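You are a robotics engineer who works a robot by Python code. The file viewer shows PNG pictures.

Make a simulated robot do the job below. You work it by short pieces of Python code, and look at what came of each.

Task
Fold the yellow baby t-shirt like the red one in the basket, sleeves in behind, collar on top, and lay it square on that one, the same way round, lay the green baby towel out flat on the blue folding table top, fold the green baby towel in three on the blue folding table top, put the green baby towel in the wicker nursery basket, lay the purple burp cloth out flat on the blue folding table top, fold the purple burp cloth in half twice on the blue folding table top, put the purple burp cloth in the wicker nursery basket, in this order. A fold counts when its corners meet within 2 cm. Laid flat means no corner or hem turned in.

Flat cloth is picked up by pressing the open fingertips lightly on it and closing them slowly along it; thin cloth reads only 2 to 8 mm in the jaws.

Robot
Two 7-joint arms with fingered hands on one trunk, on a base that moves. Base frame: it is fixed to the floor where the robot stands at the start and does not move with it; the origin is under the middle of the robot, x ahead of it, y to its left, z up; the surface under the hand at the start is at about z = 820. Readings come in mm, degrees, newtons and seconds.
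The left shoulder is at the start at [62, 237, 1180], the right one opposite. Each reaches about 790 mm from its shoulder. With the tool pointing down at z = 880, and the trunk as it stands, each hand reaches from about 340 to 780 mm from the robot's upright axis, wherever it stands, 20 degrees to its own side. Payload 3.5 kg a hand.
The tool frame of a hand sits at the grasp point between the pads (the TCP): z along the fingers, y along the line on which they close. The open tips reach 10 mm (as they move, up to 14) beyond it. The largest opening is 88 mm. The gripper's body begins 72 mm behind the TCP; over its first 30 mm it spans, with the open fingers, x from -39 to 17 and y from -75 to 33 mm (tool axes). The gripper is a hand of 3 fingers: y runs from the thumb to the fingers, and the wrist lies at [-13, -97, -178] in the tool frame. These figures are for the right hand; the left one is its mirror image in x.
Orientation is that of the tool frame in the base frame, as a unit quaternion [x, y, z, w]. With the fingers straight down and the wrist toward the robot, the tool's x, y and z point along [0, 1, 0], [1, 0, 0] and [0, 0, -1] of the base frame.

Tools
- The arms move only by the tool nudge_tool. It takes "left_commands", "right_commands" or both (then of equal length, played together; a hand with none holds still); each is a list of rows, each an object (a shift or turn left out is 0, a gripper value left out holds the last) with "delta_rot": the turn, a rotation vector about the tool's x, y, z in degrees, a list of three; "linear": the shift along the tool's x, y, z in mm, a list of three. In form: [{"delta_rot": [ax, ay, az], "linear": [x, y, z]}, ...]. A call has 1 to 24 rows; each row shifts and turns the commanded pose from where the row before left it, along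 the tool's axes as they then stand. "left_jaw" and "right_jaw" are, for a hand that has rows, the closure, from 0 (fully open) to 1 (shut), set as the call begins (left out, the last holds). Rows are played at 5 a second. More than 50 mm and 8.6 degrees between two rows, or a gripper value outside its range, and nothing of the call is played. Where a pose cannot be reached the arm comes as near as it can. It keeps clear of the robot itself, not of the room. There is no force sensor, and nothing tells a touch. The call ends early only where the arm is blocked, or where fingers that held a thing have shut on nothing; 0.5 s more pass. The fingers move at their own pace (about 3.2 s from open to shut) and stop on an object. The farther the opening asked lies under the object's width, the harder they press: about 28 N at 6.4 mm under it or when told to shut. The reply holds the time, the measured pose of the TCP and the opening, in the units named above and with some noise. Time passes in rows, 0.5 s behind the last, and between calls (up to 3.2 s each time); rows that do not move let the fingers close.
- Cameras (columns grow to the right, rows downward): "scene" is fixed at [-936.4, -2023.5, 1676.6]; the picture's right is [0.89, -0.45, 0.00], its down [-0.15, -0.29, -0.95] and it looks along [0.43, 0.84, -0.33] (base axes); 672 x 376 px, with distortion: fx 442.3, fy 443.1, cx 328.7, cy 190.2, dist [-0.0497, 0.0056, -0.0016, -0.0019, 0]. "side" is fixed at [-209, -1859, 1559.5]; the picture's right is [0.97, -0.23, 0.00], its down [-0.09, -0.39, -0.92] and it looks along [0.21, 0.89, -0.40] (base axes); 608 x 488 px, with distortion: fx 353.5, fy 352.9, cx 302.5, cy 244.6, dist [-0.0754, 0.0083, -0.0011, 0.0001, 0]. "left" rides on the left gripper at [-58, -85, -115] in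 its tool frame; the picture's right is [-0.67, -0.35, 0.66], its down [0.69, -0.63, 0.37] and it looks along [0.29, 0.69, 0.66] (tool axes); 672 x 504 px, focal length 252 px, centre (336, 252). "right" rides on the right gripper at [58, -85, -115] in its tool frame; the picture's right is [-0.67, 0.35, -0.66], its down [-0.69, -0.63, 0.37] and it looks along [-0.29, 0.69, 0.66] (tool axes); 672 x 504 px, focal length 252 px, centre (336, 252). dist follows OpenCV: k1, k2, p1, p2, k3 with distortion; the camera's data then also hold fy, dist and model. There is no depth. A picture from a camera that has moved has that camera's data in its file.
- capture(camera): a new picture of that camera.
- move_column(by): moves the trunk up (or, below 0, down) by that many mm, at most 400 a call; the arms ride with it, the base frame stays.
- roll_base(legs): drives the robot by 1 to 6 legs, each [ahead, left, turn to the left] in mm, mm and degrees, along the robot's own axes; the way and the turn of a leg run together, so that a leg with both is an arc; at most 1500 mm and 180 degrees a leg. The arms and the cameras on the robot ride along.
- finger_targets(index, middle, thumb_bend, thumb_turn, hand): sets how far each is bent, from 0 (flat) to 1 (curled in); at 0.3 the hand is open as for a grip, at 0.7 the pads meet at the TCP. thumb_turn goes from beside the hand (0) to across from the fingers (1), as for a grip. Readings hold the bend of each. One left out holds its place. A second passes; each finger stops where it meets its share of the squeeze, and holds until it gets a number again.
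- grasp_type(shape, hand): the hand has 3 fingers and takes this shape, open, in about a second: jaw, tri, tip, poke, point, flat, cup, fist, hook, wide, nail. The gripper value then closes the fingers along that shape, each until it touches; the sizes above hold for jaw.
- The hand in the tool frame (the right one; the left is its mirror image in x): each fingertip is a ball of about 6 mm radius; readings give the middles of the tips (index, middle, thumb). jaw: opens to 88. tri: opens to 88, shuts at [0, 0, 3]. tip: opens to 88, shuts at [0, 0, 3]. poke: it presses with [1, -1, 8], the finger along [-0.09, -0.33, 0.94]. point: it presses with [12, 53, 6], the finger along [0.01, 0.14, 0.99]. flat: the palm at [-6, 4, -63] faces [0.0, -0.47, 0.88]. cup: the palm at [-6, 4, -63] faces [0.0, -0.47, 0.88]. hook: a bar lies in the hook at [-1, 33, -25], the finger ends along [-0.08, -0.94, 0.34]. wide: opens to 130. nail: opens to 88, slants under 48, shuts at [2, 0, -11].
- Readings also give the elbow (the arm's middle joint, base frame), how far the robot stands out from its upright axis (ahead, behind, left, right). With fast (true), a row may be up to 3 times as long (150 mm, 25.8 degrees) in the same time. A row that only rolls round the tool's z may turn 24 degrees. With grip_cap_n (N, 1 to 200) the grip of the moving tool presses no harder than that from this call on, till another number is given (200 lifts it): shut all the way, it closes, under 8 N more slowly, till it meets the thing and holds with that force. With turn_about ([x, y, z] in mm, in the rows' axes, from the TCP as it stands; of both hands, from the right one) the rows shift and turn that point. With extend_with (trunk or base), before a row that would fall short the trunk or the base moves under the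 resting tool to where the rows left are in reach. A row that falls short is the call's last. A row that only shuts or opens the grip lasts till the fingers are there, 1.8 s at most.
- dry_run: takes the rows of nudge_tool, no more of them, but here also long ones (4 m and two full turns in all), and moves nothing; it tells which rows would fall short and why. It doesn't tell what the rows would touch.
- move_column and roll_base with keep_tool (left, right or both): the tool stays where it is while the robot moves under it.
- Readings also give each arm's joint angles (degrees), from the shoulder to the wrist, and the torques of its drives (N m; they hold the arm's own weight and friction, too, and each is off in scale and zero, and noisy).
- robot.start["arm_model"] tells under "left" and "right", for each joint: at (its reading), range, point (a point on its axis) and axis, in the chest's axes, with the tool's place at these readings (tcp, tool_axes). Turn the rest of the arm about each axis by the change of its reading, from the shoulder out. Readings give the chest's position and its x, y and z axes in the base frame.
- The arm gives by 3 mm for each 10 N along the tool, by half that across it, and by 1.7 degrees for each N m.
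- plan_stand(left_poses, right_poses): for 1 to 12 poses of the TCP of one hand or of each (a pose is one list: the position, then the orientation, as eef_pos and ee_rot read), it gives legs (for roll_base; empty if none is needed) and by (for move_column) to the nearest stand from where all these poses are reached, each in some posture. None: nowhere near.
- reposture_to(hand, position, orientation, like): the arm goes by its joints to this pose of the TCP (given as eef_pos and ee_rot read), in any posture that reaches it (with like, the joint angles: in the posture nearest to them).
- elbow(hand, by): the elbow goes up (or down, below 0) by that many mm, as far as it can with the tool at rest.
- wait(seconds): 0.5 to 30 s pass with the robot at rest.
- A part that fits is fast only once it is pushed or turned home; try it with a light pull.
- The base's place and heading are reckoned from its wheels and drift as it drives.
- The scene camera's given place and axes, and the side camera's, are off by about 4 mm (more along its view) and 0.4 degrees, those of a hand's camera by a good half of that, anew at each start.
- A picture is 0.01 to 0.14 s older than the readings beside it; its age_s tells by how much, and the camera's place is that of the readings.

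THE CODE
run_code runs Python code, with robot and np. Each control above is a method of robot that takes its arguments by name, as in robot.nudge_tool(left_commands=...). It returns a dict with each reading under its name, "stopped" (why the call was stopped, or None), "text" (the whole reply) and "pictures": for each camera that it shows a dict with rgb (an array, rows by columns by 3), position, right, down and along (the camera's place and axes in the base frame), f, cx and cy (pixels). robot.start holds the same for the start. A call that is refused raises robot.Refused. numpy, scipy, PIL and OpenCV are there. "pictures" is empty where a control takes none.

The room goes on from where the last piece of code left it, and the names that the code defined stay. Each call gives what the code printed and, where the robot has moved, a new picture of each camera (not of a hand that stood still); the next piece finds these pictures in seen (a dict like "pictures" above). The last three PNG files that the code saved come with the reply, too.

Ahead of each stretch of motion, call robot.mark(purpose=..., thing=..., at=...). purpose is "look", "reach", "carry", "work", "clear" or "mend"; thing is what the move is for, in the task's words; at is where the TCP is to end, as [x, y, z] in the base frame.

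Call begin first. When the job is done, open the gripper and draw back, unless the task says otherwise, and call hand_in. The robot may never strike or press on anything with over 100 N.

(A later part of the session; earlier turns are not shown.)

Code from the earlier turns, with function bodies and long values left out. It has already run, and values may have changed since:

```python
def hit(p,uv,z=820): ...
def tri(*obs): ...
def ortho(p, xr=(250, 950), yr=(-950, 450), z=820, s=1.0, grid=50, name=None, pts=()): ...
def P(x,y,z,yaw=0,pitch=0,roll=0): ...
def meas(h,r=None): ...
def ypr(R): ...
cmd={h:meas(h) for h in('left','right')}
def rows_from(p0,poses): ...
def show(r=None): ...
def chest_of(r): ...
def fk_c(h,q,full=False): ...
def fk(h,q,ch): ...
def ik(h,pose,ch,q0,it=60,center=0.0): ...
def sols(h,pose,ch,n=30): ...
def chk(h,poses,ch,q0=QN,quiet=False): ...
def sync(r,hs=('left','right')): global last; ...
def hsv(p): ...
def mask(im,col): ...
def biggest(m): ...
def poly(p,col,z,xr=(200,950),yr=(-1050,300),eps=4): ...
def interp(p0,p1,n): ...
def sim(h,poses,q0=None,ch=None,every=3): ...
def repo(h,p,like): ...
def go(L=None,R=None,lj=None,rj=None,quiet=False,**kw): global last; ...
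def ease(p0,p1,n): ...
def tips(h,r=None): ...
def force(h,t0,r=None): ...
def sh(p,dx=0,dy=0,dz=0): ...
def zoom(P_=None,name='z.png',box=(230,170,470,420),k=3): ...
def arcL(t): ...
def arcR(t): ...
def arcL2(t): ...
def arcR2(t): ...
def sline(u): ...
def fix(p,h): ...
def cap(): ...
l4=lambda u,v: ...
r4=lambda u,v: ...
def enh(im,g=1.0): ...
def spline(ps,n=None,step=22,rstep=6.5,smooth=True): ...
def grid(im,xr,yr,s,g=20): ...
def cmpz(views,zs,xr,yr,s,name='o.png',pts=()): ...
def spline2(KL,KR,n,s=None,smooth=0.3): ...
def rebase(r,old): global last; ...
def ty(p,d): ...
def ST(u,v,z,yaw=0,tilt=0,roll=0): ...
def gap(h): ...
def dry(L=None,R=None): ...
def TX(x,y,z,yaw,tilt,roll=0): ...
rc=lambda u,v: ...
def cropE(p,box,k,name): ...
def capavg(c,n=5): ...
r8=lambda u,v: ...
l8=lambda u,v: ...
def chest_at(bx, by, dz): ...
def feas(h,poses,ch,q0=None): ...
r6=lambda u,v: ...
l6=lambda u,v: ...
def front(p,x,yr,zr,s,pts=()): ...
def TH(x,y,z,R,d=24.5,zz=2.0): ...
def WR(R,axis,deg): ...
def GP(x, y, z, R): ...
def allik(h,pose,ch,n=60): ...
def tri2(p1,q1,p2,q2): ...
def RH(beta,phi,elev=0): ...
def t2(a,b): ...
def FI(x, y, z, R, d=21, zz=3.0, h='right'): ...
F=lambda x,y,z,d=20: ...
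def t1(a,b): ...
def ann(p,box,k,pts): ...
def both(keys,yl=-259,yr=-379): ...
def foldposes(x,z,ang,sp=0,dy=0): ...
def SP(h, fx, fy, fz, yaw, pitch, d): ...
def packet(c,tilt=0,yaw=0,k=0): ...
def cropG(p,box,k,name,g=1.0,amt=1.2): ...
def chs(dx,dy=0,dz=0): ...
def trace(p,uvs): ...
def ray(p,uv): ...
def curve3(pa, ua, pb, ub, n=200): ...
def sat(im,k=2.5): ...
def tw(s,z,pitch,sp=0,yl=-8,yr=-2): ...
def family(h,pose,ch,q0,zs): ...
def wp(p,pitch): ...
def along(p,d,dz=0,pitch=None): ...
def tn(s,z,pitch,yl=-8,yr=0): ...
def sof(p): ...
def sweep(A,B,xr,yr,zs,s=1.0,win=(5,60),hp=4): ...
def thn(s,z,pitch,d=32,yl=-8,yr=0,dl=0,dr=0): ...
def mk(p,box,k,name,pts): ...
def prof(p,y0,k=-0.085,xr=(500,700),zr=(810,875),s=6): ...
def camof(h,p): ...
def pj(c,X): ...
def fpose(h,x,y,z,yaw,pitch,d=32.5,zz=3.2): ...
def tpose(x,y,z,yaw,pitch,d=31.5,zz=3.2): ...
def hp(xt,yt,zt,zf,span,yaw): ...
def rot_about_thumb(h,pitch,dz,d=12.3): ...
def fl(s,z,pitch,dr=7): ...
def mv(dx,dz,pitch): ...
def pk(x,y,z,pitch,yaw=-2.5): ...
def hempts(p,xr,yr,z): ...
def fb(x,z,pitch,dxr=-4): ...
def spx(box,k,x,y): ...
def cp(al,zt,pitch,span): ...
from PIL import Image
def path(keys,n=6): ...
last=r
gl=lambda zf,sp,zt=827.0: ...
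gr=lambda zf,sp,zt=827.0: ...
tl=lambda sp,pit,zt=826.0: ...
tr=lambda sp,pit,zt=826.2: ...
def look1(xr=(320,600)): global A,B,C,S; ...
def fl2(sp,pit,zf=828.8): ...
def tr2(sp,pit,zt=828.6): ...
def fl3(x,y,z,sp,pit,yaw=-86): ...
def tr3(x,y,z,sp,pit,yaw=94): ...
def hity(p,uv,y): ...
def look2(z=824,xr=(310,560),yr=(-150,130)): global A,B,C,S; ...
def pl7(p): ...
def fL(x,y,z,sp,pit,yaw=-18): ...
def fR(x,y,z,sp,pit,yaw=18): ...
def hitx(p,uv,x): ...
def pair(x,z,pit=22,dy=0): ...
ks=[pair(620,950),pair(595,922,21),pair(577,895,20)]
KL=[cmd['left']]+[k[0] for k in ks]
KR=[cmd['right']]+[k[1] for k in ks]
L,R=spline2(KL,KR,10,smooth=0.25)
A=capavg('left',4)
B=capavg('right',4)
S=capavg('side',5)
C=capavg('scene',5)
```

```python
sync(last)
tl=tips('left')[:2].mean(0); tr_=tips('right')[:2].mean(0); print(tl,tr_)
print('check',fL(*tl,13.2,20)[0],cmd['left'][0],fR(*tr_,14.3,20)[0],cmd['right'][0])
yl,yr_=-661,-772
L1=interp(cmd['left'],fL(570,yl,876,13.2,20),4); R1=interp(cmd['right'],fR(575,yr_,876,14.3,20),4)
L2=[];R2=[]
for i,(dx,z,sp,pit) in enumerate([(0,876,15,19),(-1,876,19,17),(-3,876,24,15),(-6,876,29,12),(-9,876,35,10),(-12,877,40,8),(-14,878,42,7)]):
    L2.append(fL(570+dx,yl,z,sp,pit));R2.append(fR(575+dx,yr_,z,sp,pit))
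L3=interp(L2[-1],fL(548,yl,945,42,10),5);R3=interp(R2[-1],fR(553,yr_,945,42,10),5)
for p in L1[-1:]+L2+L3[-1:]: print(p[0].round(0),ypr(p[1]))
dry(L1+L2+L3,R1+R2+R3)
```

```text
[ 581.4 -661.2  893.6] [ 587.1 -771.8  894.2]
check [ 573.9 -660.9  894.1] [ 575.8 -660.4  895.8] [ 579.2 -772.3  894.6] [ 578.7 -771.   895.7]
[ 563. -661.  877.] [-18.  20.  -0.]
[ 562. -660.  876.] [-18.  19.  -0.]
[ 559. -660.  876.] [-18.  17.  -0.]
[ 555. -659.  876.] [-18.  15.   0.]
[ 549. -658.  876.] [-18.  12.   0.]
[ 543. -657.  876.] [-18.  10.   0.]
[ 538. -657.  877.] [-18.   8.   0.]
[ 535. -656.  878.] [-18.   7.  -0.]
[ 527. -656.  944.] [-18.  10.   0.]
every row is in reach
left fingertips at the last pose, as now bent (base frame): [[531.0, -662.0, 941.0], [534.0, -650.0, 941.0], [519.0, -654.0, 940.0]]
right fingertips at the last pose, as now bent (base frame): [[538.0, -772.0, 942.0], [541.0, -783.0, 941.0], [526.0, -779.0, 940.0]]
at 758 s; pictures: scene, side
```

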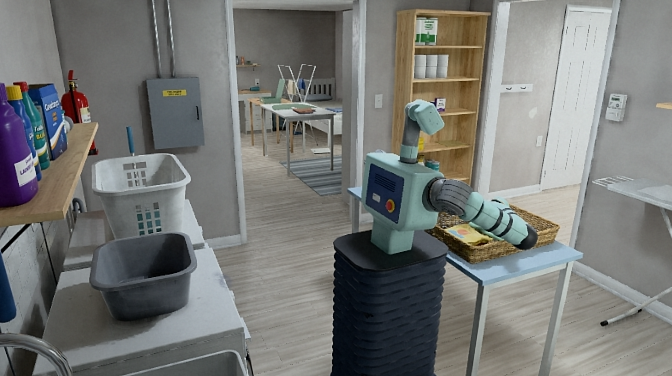

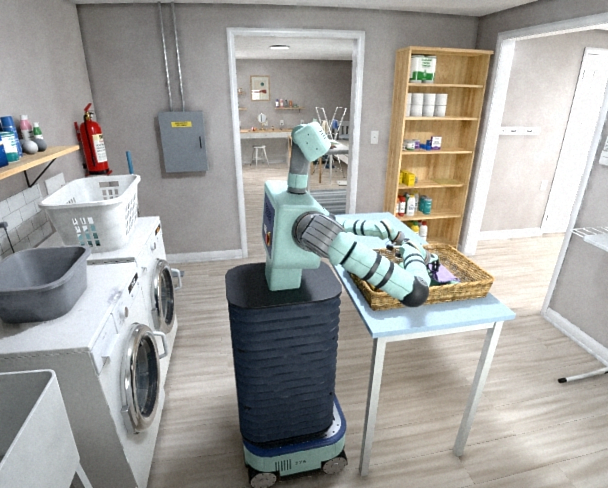

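```python
print('collar tips',tri((A,(476,424)),(B,(3,186))),tri((A,(614,257)),(B,(133,376))))
r=go(L1,R1,quiet=True)
robot.mark(purpose="clear",thing="purple burp cloth",at=[537,-717,878])
r=go(L2,R2,lj=0.66,rj=0.66)
print(gap('left'),gap('right'));print(tips('left'),tips('right'))
A=capavg('left',4);B=capavg('right',4);S=capavg('side',5)
Image.fromarray(np.hstack([A['rgb'],B['rgb']])).save('ab.png')
cropG(A,(260,60,540,360),3,'a.png',g=0.75)
cropG(B,(130,60,410,370),3,'b.png',g=0.75)
```

```text
collar tips (array([ 503.1, -656.1,  858.4]), [1.1, 1.1]) (array([ 503.2, -743.2,  852.1]), [1.4, 1.4])
t 762.0 stopped None base [4.9, -737.9, -0.2] chest [6.0, -737.5, 1178.5]
  left [ 535.9 -655.7  878.1] [-17.9   6.9  -0.1] err [ 0.7  0.6 -0.3] w 29.5 q [ 45.  34. -44. 104.  48. -84.  67.] elb [262.0, -376.0, 994.0]
  right [ 540.  -776.7  878.8] [17.7  7.3 -0.1] err [-0.2 -0.   0.4] w 30.8 q [ 58.  35. -60. 100.  48. -80.  81.] elb [303.0, -1084.0, 1040.0]
43.1 43.3
[[ 554.5 -667.3  878.4]
 [ 559.  -652.7  877.6]
 [ 515.4 -649.   872.6]] [[ 558.4 -765.9  878.7]
 [ 563.1 -779.2  878.6]
 [ 518.9 -783.1  873.9]]
at 762 s; pictures: scene, right, left, side, ab.png, a.png, b.png
```

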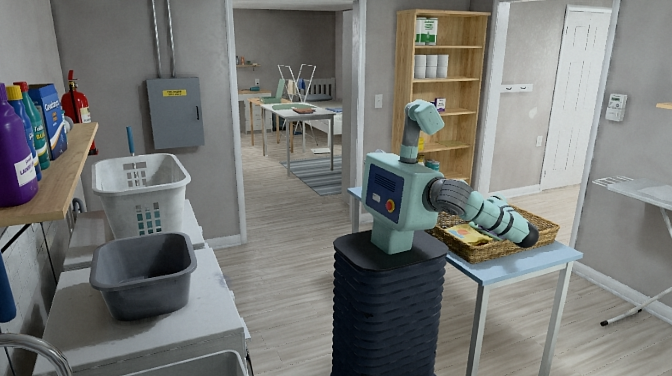

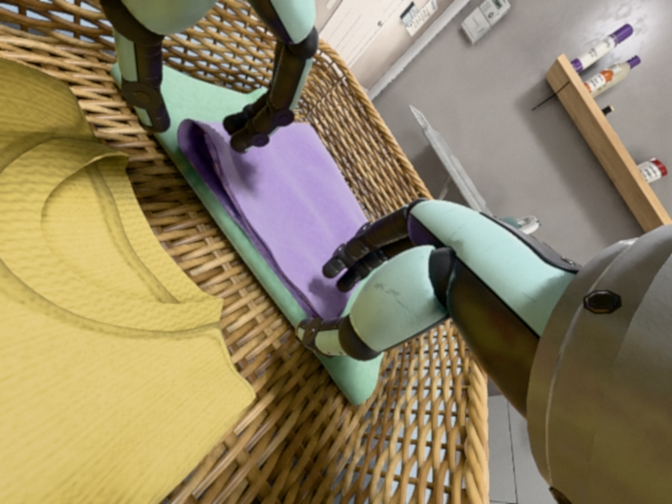

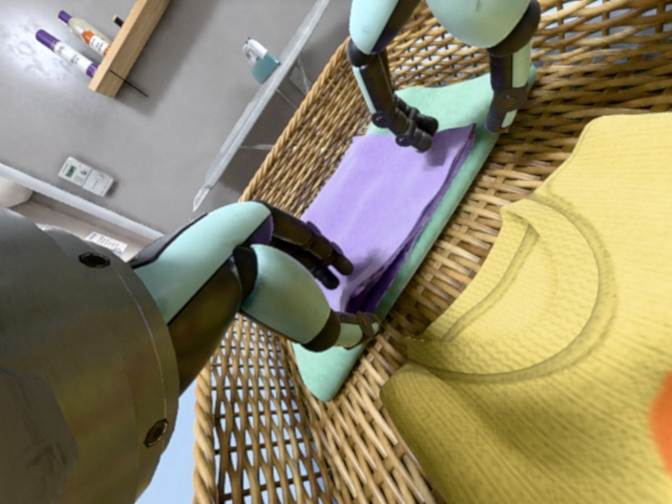

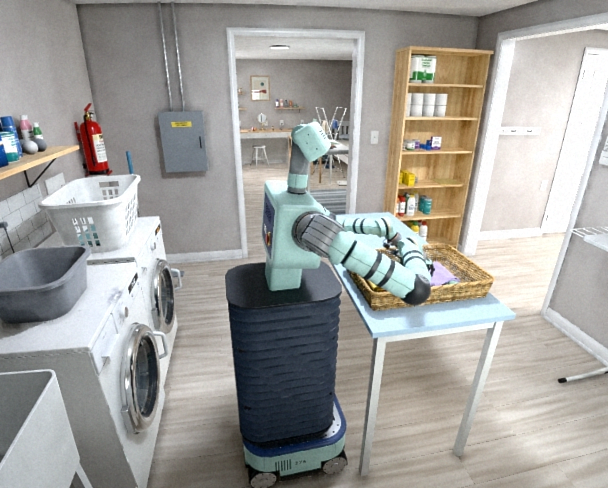

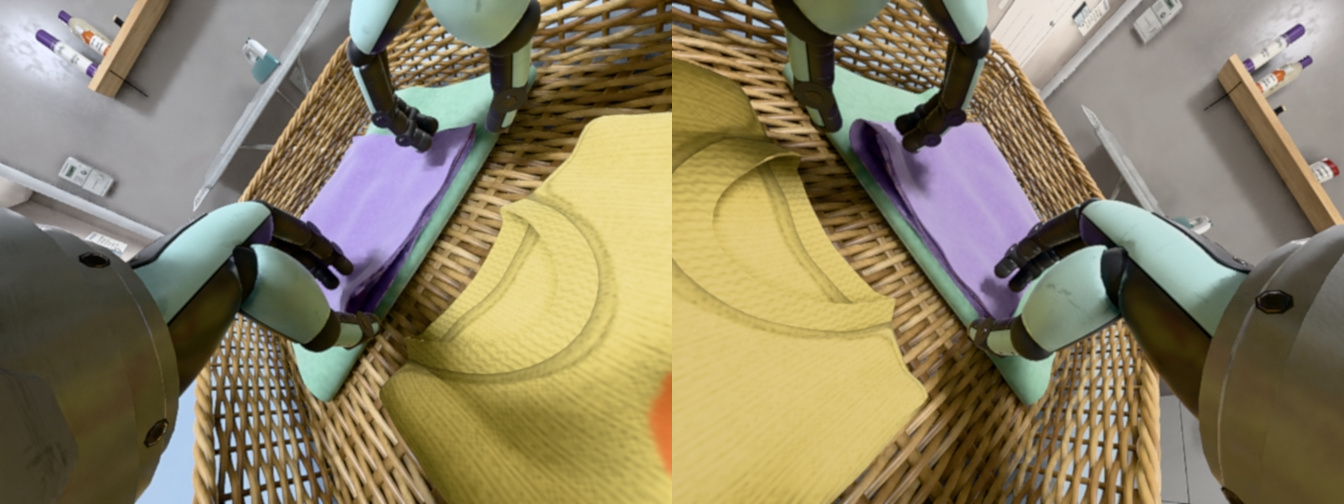

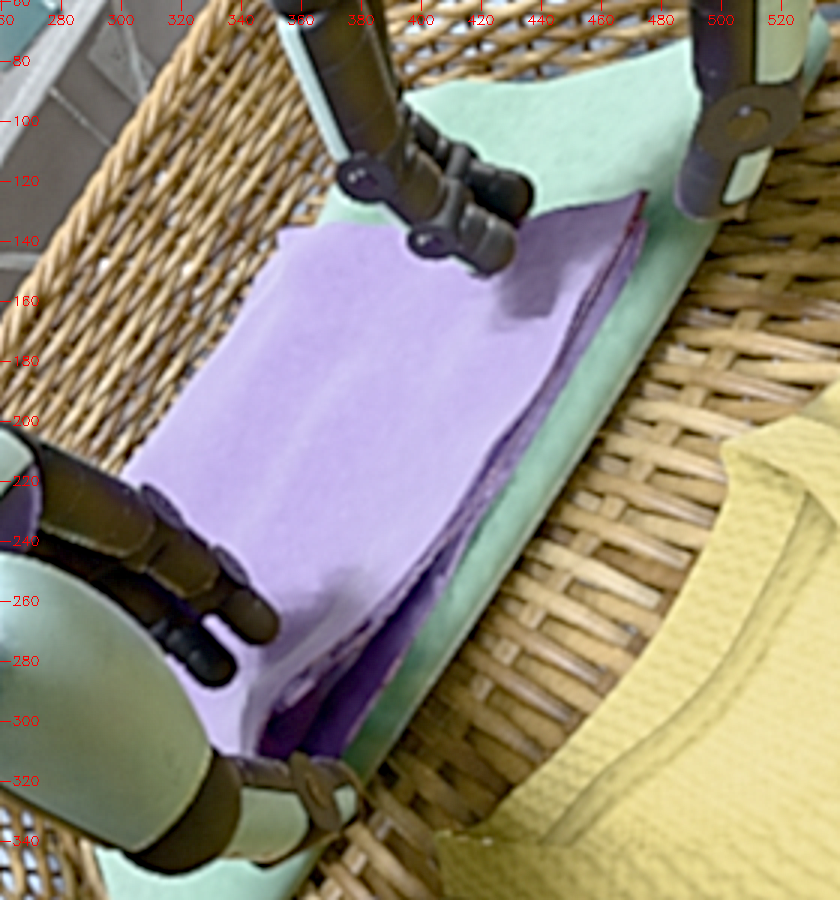

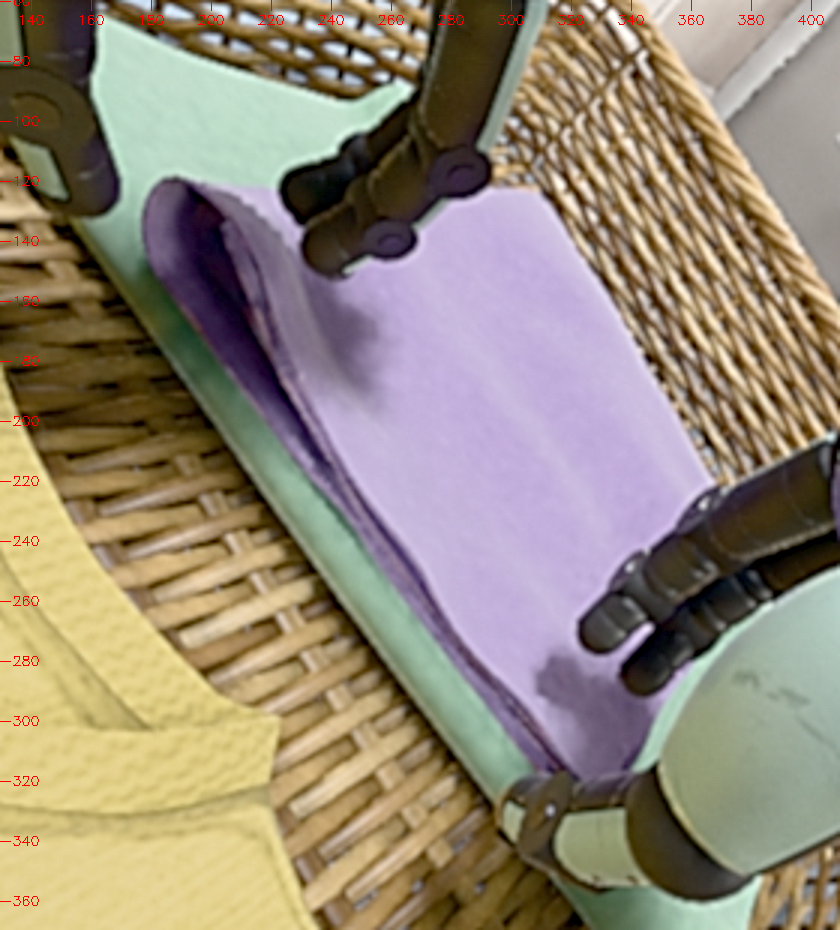

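```python
robot.mark(purpose="clear",thing="purple burp cloth",at=[560,-835,985])
KL=[cmd['left'],P(536,-654,915,-18,7),P(560,-605,985,-18,8)]
KR=[cmd['right'],P(540,-779,915,18,7),P(560,-835,985,18,8)]
L,R=spline2(KL,KR,8,smooth=0.3)
r=go(L,R)
A=capavg('left',5);B=capavg('right',5);S=capavg('side',5);C=capavg('scene',5)
Image.fromarray(np.hstack([A['rgb'],B['rgb']])).save('ab.png')
xr=(480,760);yr=(-900,-540)
ia=grid(ortho(A,xr,yr,862,2.5,0),xr,yr,2.5,20); ib=grid(ortho(B,xr,yr,862,2.5,0),xr,yr,2.5,20)
Image.fromarray(np.hstack([ia,ib])).save('o.png')
```

```text
t 764.0 stopped None base [4.9, -737.9, -0.2] chest [6.1, -737.6, 1178.4]
  left [ 560.6 -604.6  984.9] [-17.9   7.8  -0.3] err [ 0.6  0.4 -0.1] w 29.5 q [ 53.  44. -35. 108.  67. -91.  65.] elb [282.0, -341.0, 1052.0]
  right [ 559.3 -835.4  985. ] [17.8  8.  -0. ] err [-0.7 -0.4  0. ] w 30.8 q [ 65.  48. -52. 107.  66. -84.  76.] elb [306.0, -1132.0, 1103.0]
at 764 s; pictures: scene, right, left, side, ab.png, o.png
```

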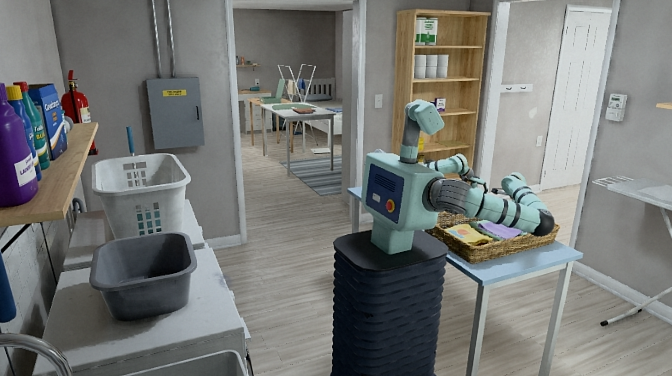

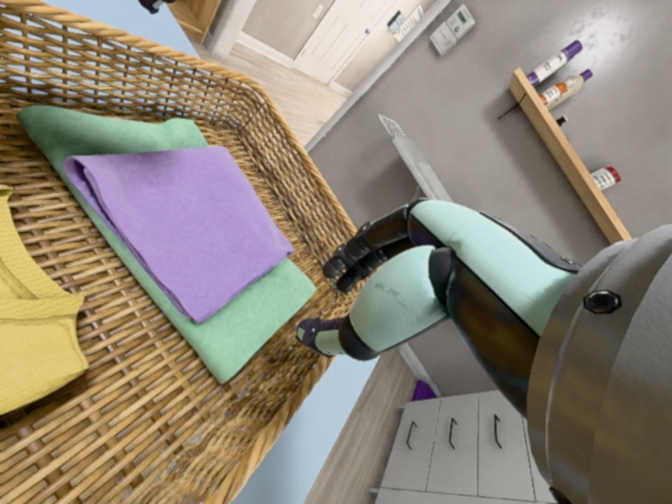

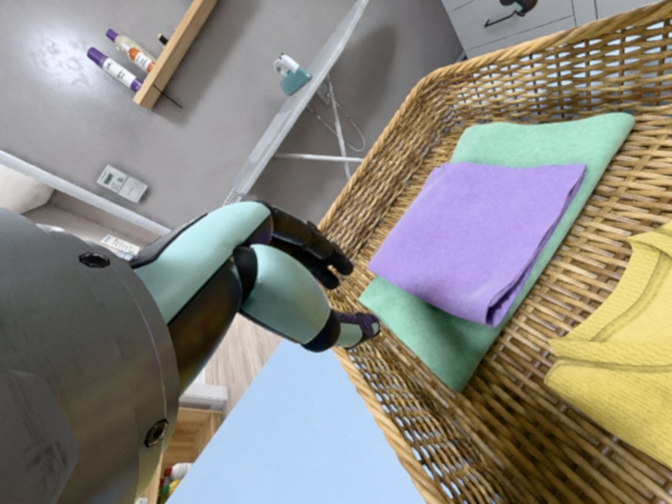

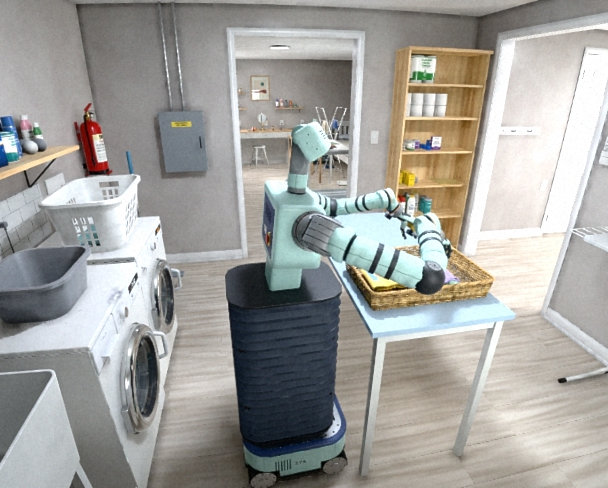

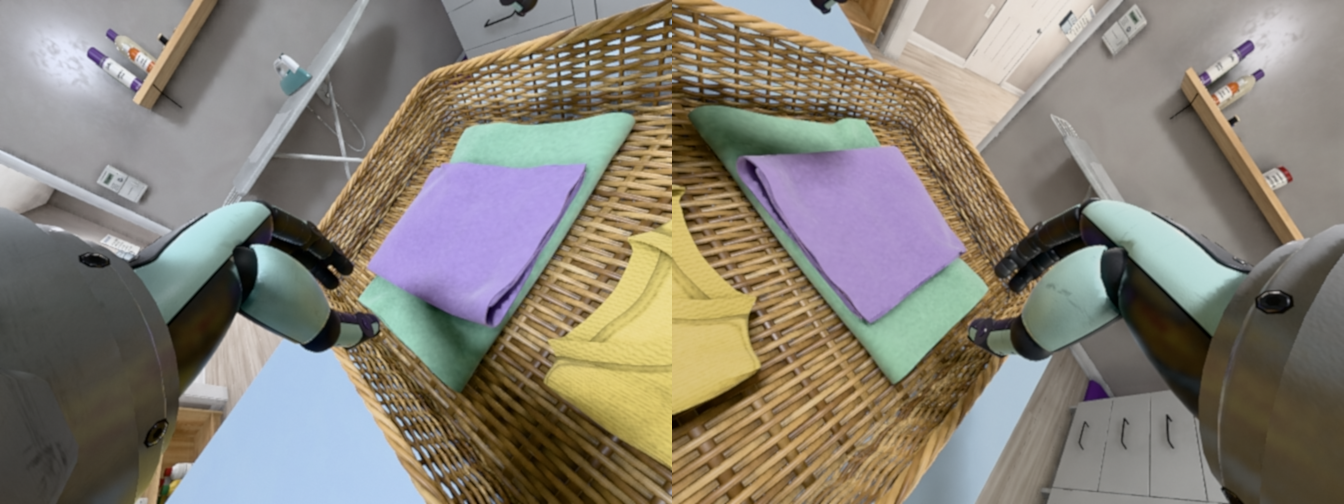

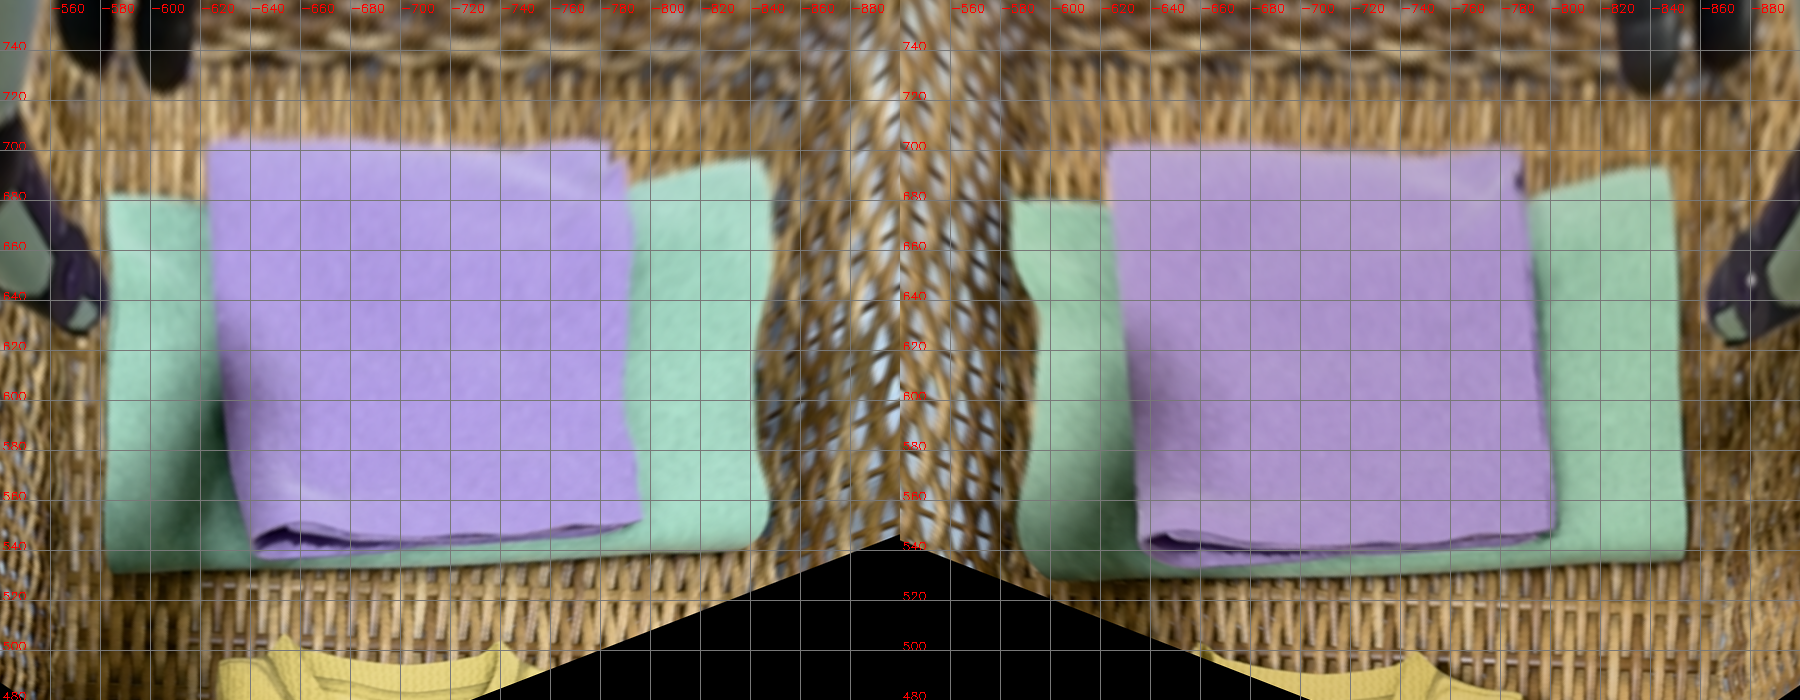

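```python
B=capavg('right',10);A=capavg('left',10)
cropG(B,(150,220,330,390),6,'b.png',g=0.85)
cropG(A,(410,100,650,240),5,'a.png',g=0.85)
cropG(B,(0,90,240,230),5,'b2.png',g=0.85)
print('4-corner top',tri((A,(585,165)),(B,(199,321))))
print('crease end',tri((A,(435,168)),(B,(294,250))))
print('fold2 near',tri((A,(494,325)),(B,(66,160))))
print('fold2 far',tri((A,(369,266)),(B,(222,146))))
```

```text
4-corner top (array([ 554.6, -800.5,  854.4]), [0.7, 0.7])
crease end (array([ 709.7, -787.1,  853.8]), [0.6, 0.6])
fold2 near (array([ 536.6, -643.1,  867. ]), [0.1, 0.1])
fold2 far (array([ 694.7, -626.2,  865.6]), [0.5, 0.5])
at 764 s; pictures: b.png, a.png, b2.png
```

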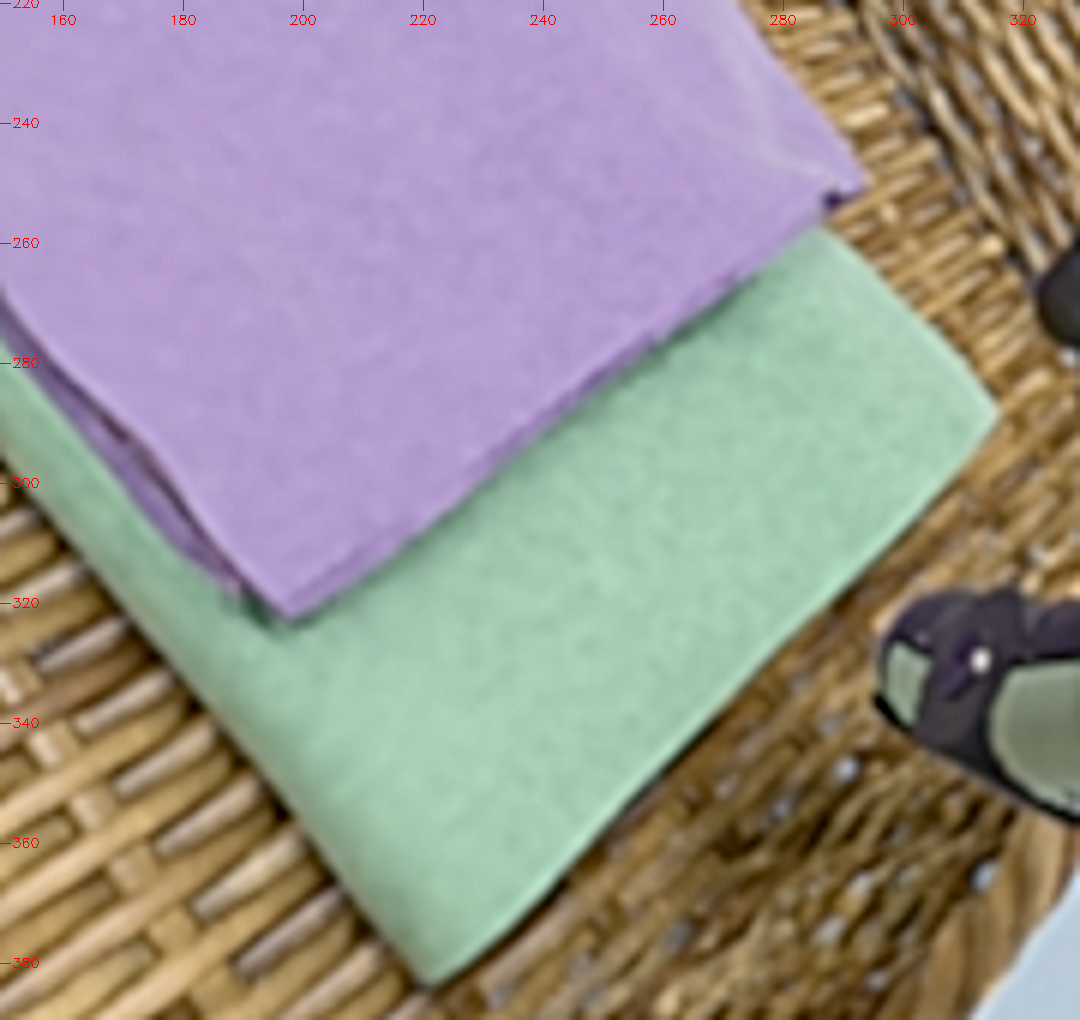

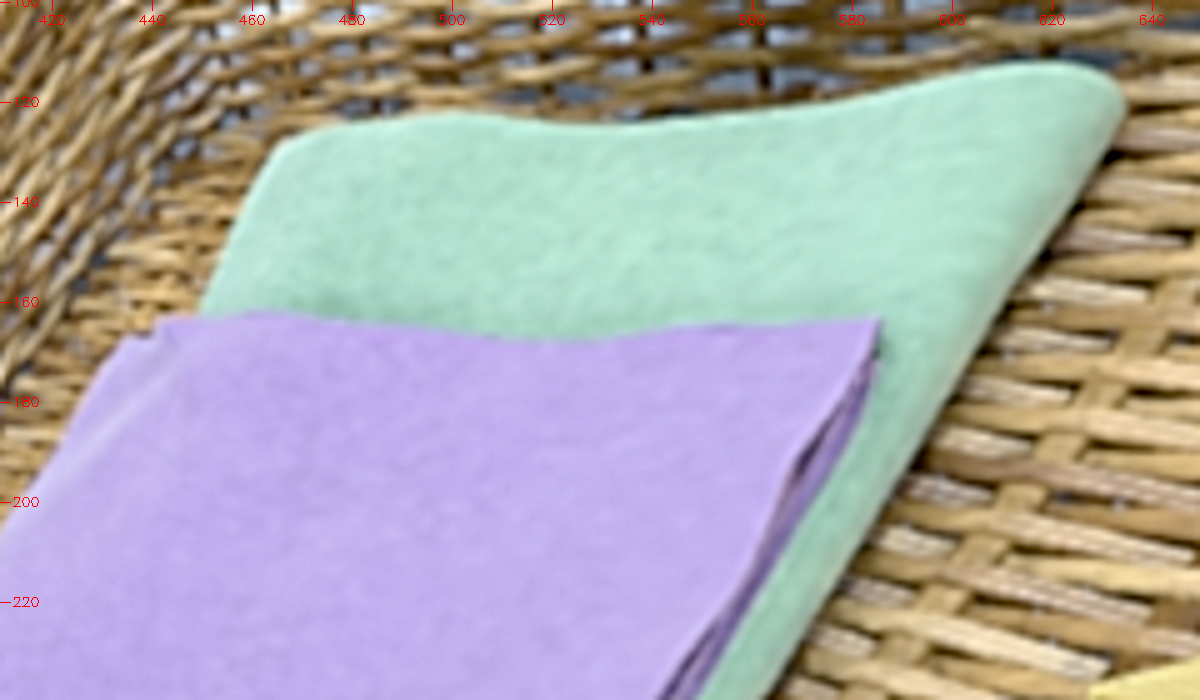

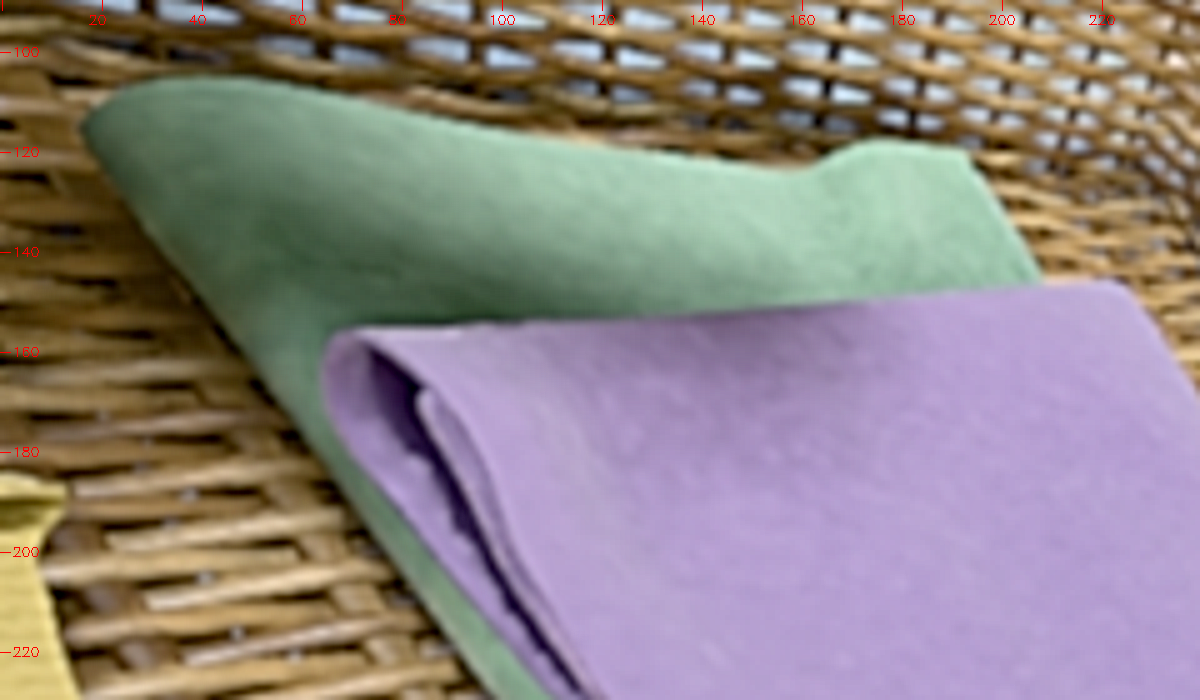

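```python
robot.mark(purpose="clear",thing="wicker nursery basket",at=[420,-900,1060])
KL=[cmd['left'],P(500,-585,1035,-14,12),P(420,-570,1060,-10,15)]
KR=[cmd['right'],P(500,-875,1035,14,12),P(420,-900,1060,10,15)]
L,R=spline2(KL,KR,12,smooth=0.4)
res=robot.dry_run(left_commands=rows_from(cmd['left'],L),right_commands=rows_from(cmd['right'],R))
print(res['text'][:400])
sim('left',L,every=4);sim('right',R,every=4)
if 'every row is in reach' in res['text']:
    r=go(L,R,lj=0,rj=0)
    A=capavg('left',6);B=capavg('right',6);S=capavg('side',6);C=capavg('scene',6)
    Image.fromarray(np.hstack([A['rgb'],B['rgb']])).save('ab.png')
    xr=(280,800);yr=(-920,-520)
    ia=grid(ortho(A,xr,yr,865,1.8,0),xr,yr,1.8,40); ib=grid(ortho(B,xr,yr,865,1.8,0),xr,yr,1.8,40)
    Image.fromarray(np.hstack([ia,ib])).save('o.png')
    cropG(C,(410,180,570,270),7,'c.png')
```

```text
left hand would fall short: row 12 (row 12: joint 4 at its end (1 is at the shoulder); short by 5.0 mm and 0.0 degrees; another posture of the arm reaches the last pose; with extend_with the robot looks for a place from which the rows are in reach)
right hand would fall short: row 12 (row 12: joint 4 at its end (1 is at the shoulder); short by 8.0 mm and 0.0 degrees; another posture of the arm rea
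   left [ 525.8 -592.2 1018.9] [-15.6  10.4   0. ] q [ 52.  49. -32. 119.  70. -98.  75.] e 0 a 0 elb [ 273. -318. 1062.]
   left [ 471.3 -578.6 1047.1] [-12.4  13.2   0. ] q [  50.   55.  -30.  133.   75. -108.   89.] e 0 a 0 elb [ 256. -291. 1078.]
   left [ 420. -570. 1060.] [-10.  15.   0.] q [  39.   22.   -6.  142.   94. -162.   99.] e 8 a 2 elb [ 246. -414.  957.]
   right [ 525.8 -861.3 1018.9] [15.6 10.4 -0. ] q [ 64.  55. -49. 118.  69. -89.  83.] e 0 a 0 elb [  288. -1163.  1120.]
   right [ 471.3 -886.3 1047.1] [12.4 13.2 -0. ] q [ 62.  65. -45. 133.  72. -96.  95.] e 0 a 0 elb [  260. -1197.  1143.]
   right [ 420. -900. 1060.] [10. 15. -0.] q [  39.   20.   -6.  142.   93. -162.   98.] e 7 a 2 elb [  243. -1052.   955.]
at 764 s; pictures: scene, side
```

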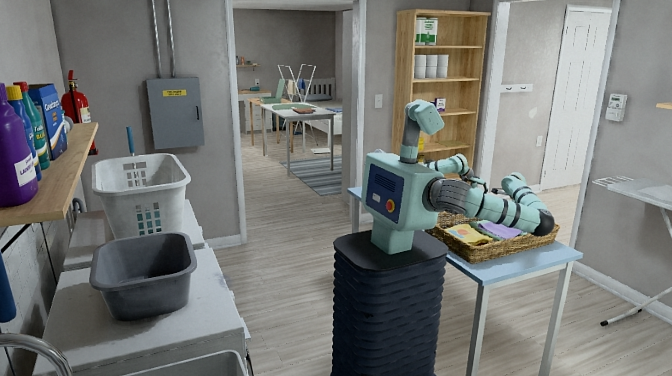

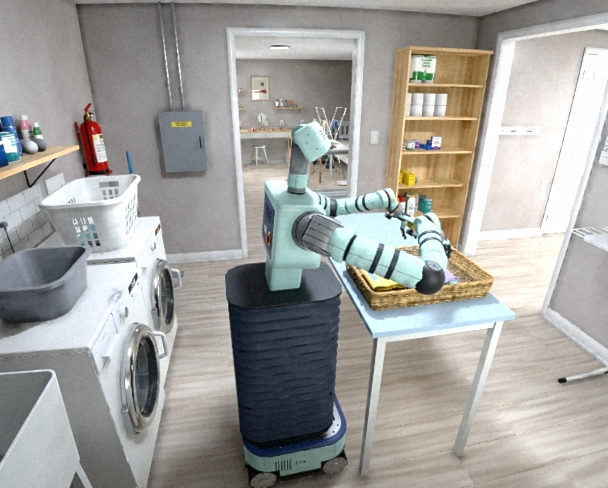

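```python
robot.mark(purpose="clear",thing="wicker nursery basket",at=[470,-855,1060])
KL=[cmd['left'],P(522,-602,1032,-18,9),P(470,-600,1060,-18,10)]
KR=[cmd['right'],P(522,-846,1032,18,9),P(470,-855,1060,18,10)]
L,R=spline2(KL,KR,11,smooth=0.4)
res=robot.dry_run(left_commands=rows_from(cmd['left'],L),right_commands=rows_from(cmd['right'],R))
print(res['text'][:400])
if 'every row is in reach' in res['text']:
    r=go(L,R,lj=0,rj=0)
    A=capavg('left',6);B=capavg('right',6);S=capavg('side',6);C=capavg('scene',6)
    Image.fromarray(np.hstack([A['rgb'],B['rgb']])).save('ab.png')
    xr=(280,800);yr=(-920,-520)
    ia=grid(ortho(A,xr,yr,865,1.8,0),xr,yr,1.8,40); ib=grid(ortho(B,xr,yr,865,1.8,0),xr,yr,1.8,40)
    Image.fromarray(np.hstack([ia,ib])).save('o.png')
    cropG(C,(410,180,570,270),7,'c.png')
```

```text
every row is in reach
left fingertips at the last pose, as now bent (base frame): [[489.0, -611.0, 1060.0], [494.0, -596.0, 1060.0], [450.0, -593.0, 1053.0]]
right fingertips at the last pose, as now bent (base frame): [[488.0, -843.0, 1060.0], [492.0, -857.0, 1060.0], [449.0, -861.0, 1054.0]]
t 766.7 stopped None base [4.9, -737.9, -0.2] chest [5.4, -737.6, 1178.4]
  left [ 470.9 -599.5 1059.2] [-17.9  10.2  -0. ] err [ 0.9  0.5 -0.8] w 81.8 q [  56.   55.  -32.  131.   82. -107.   86.] elb [271.0, -300.0, 1099.0]
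  right [ 469.2 -854.8 1060.1] [17.7  9.7  0.1] err [-0.8  0.2  0.1] w 85.5 q [ 69.  60. -47. 130.  80. -98.  92.] elb [284.0, -1176.9, 1155.0]
at 767 s; pictures: scene, right, left, side, ab.png, o.png, c.png
```

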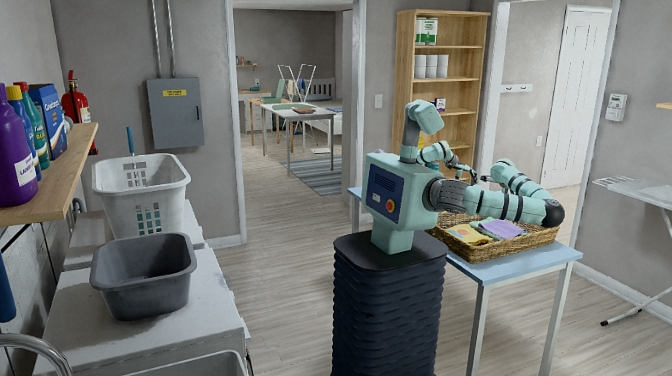

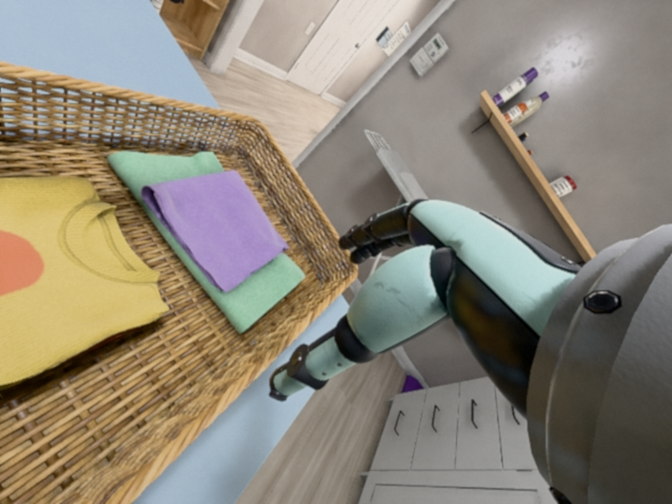

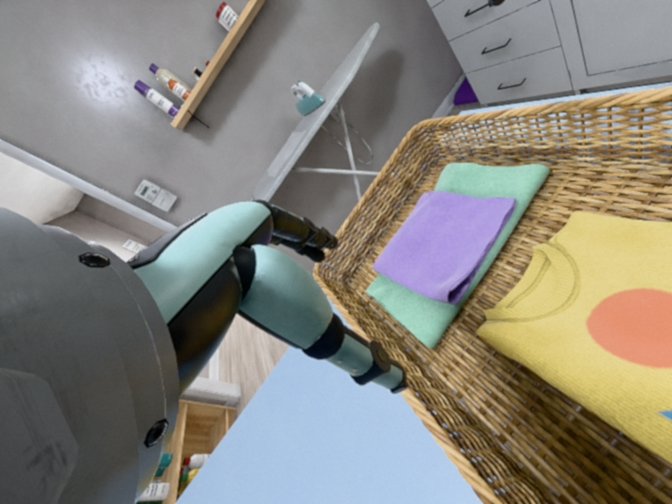

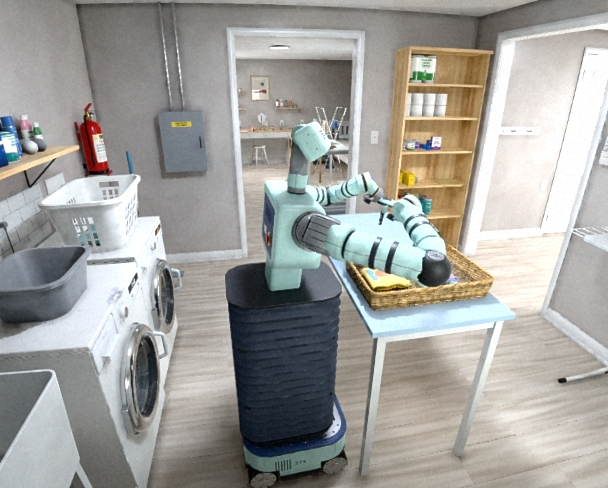

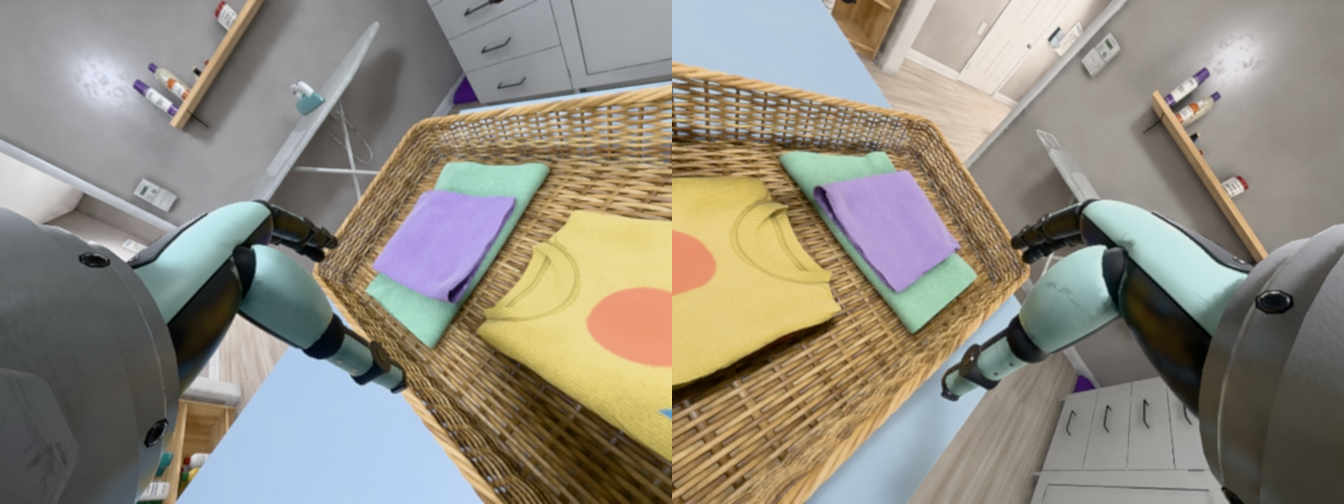

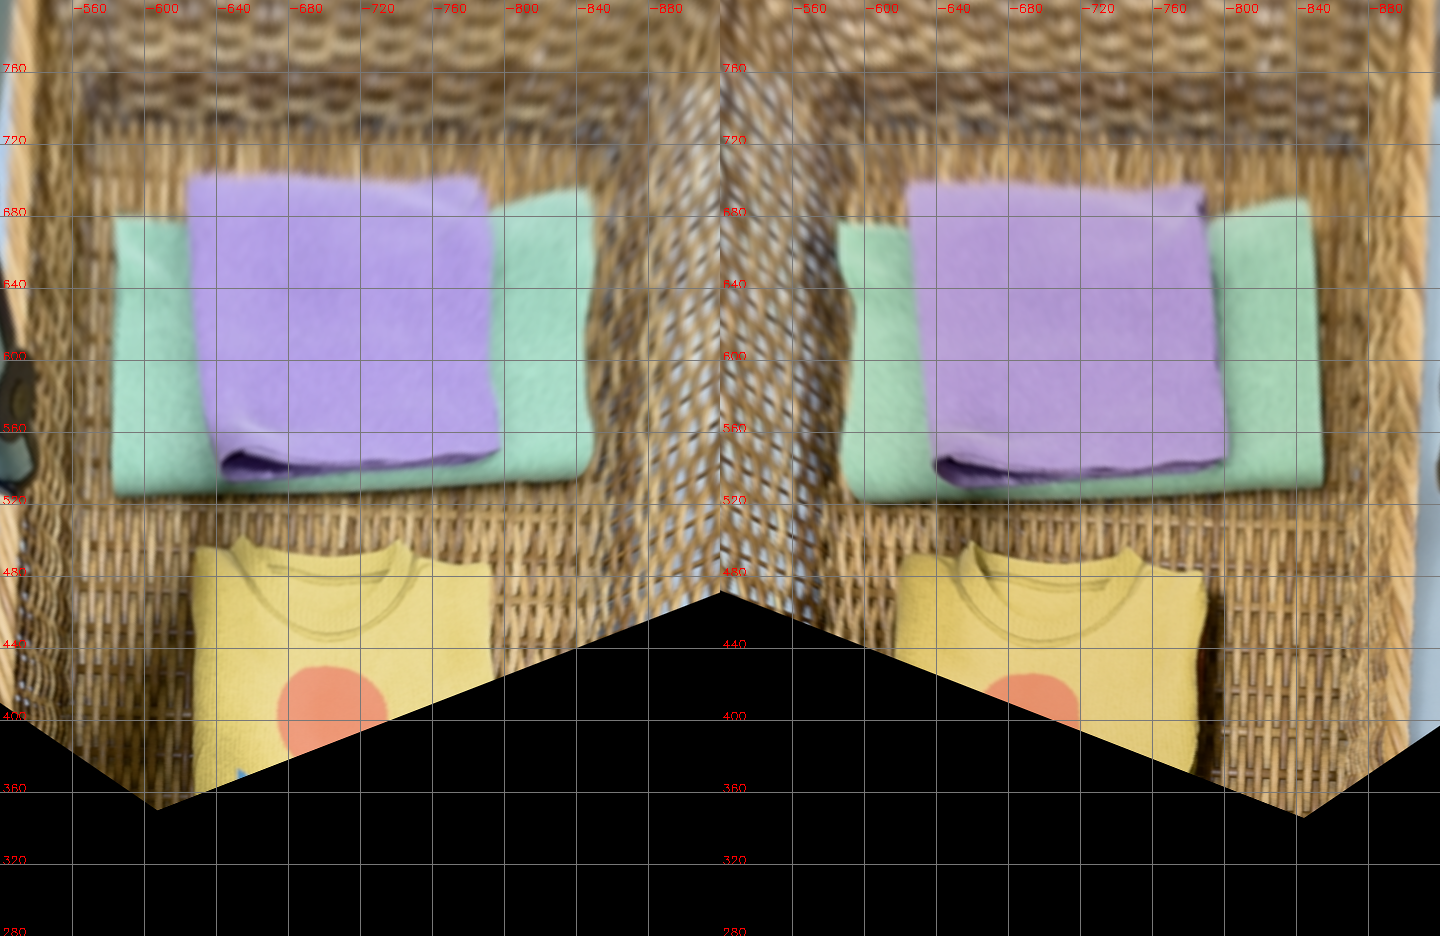

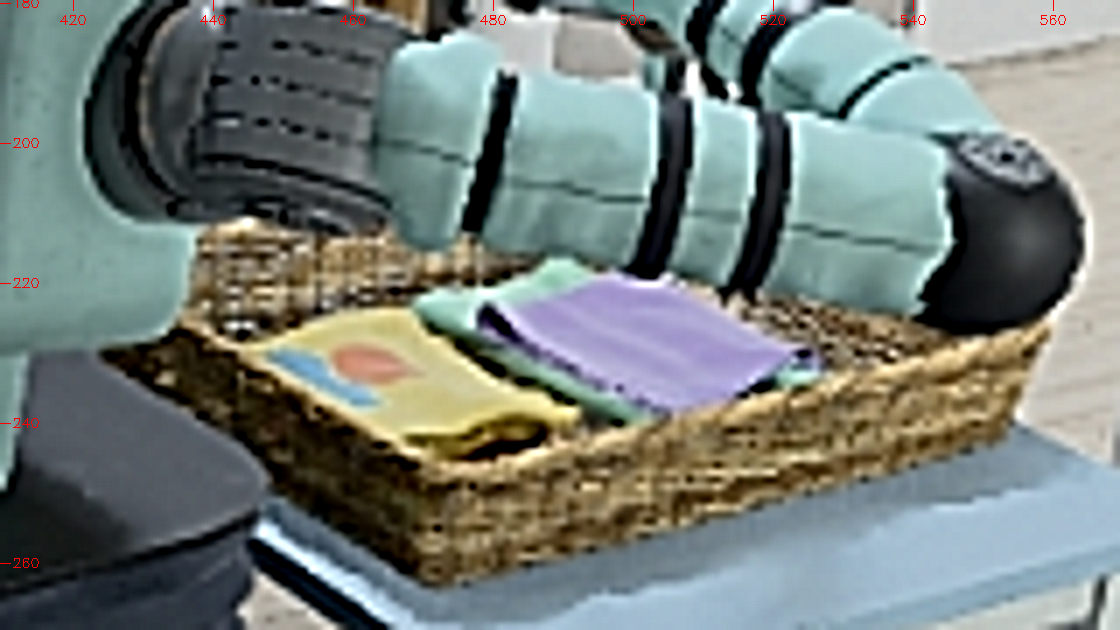

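Request:
hand_in()

```text
Handed in.
```

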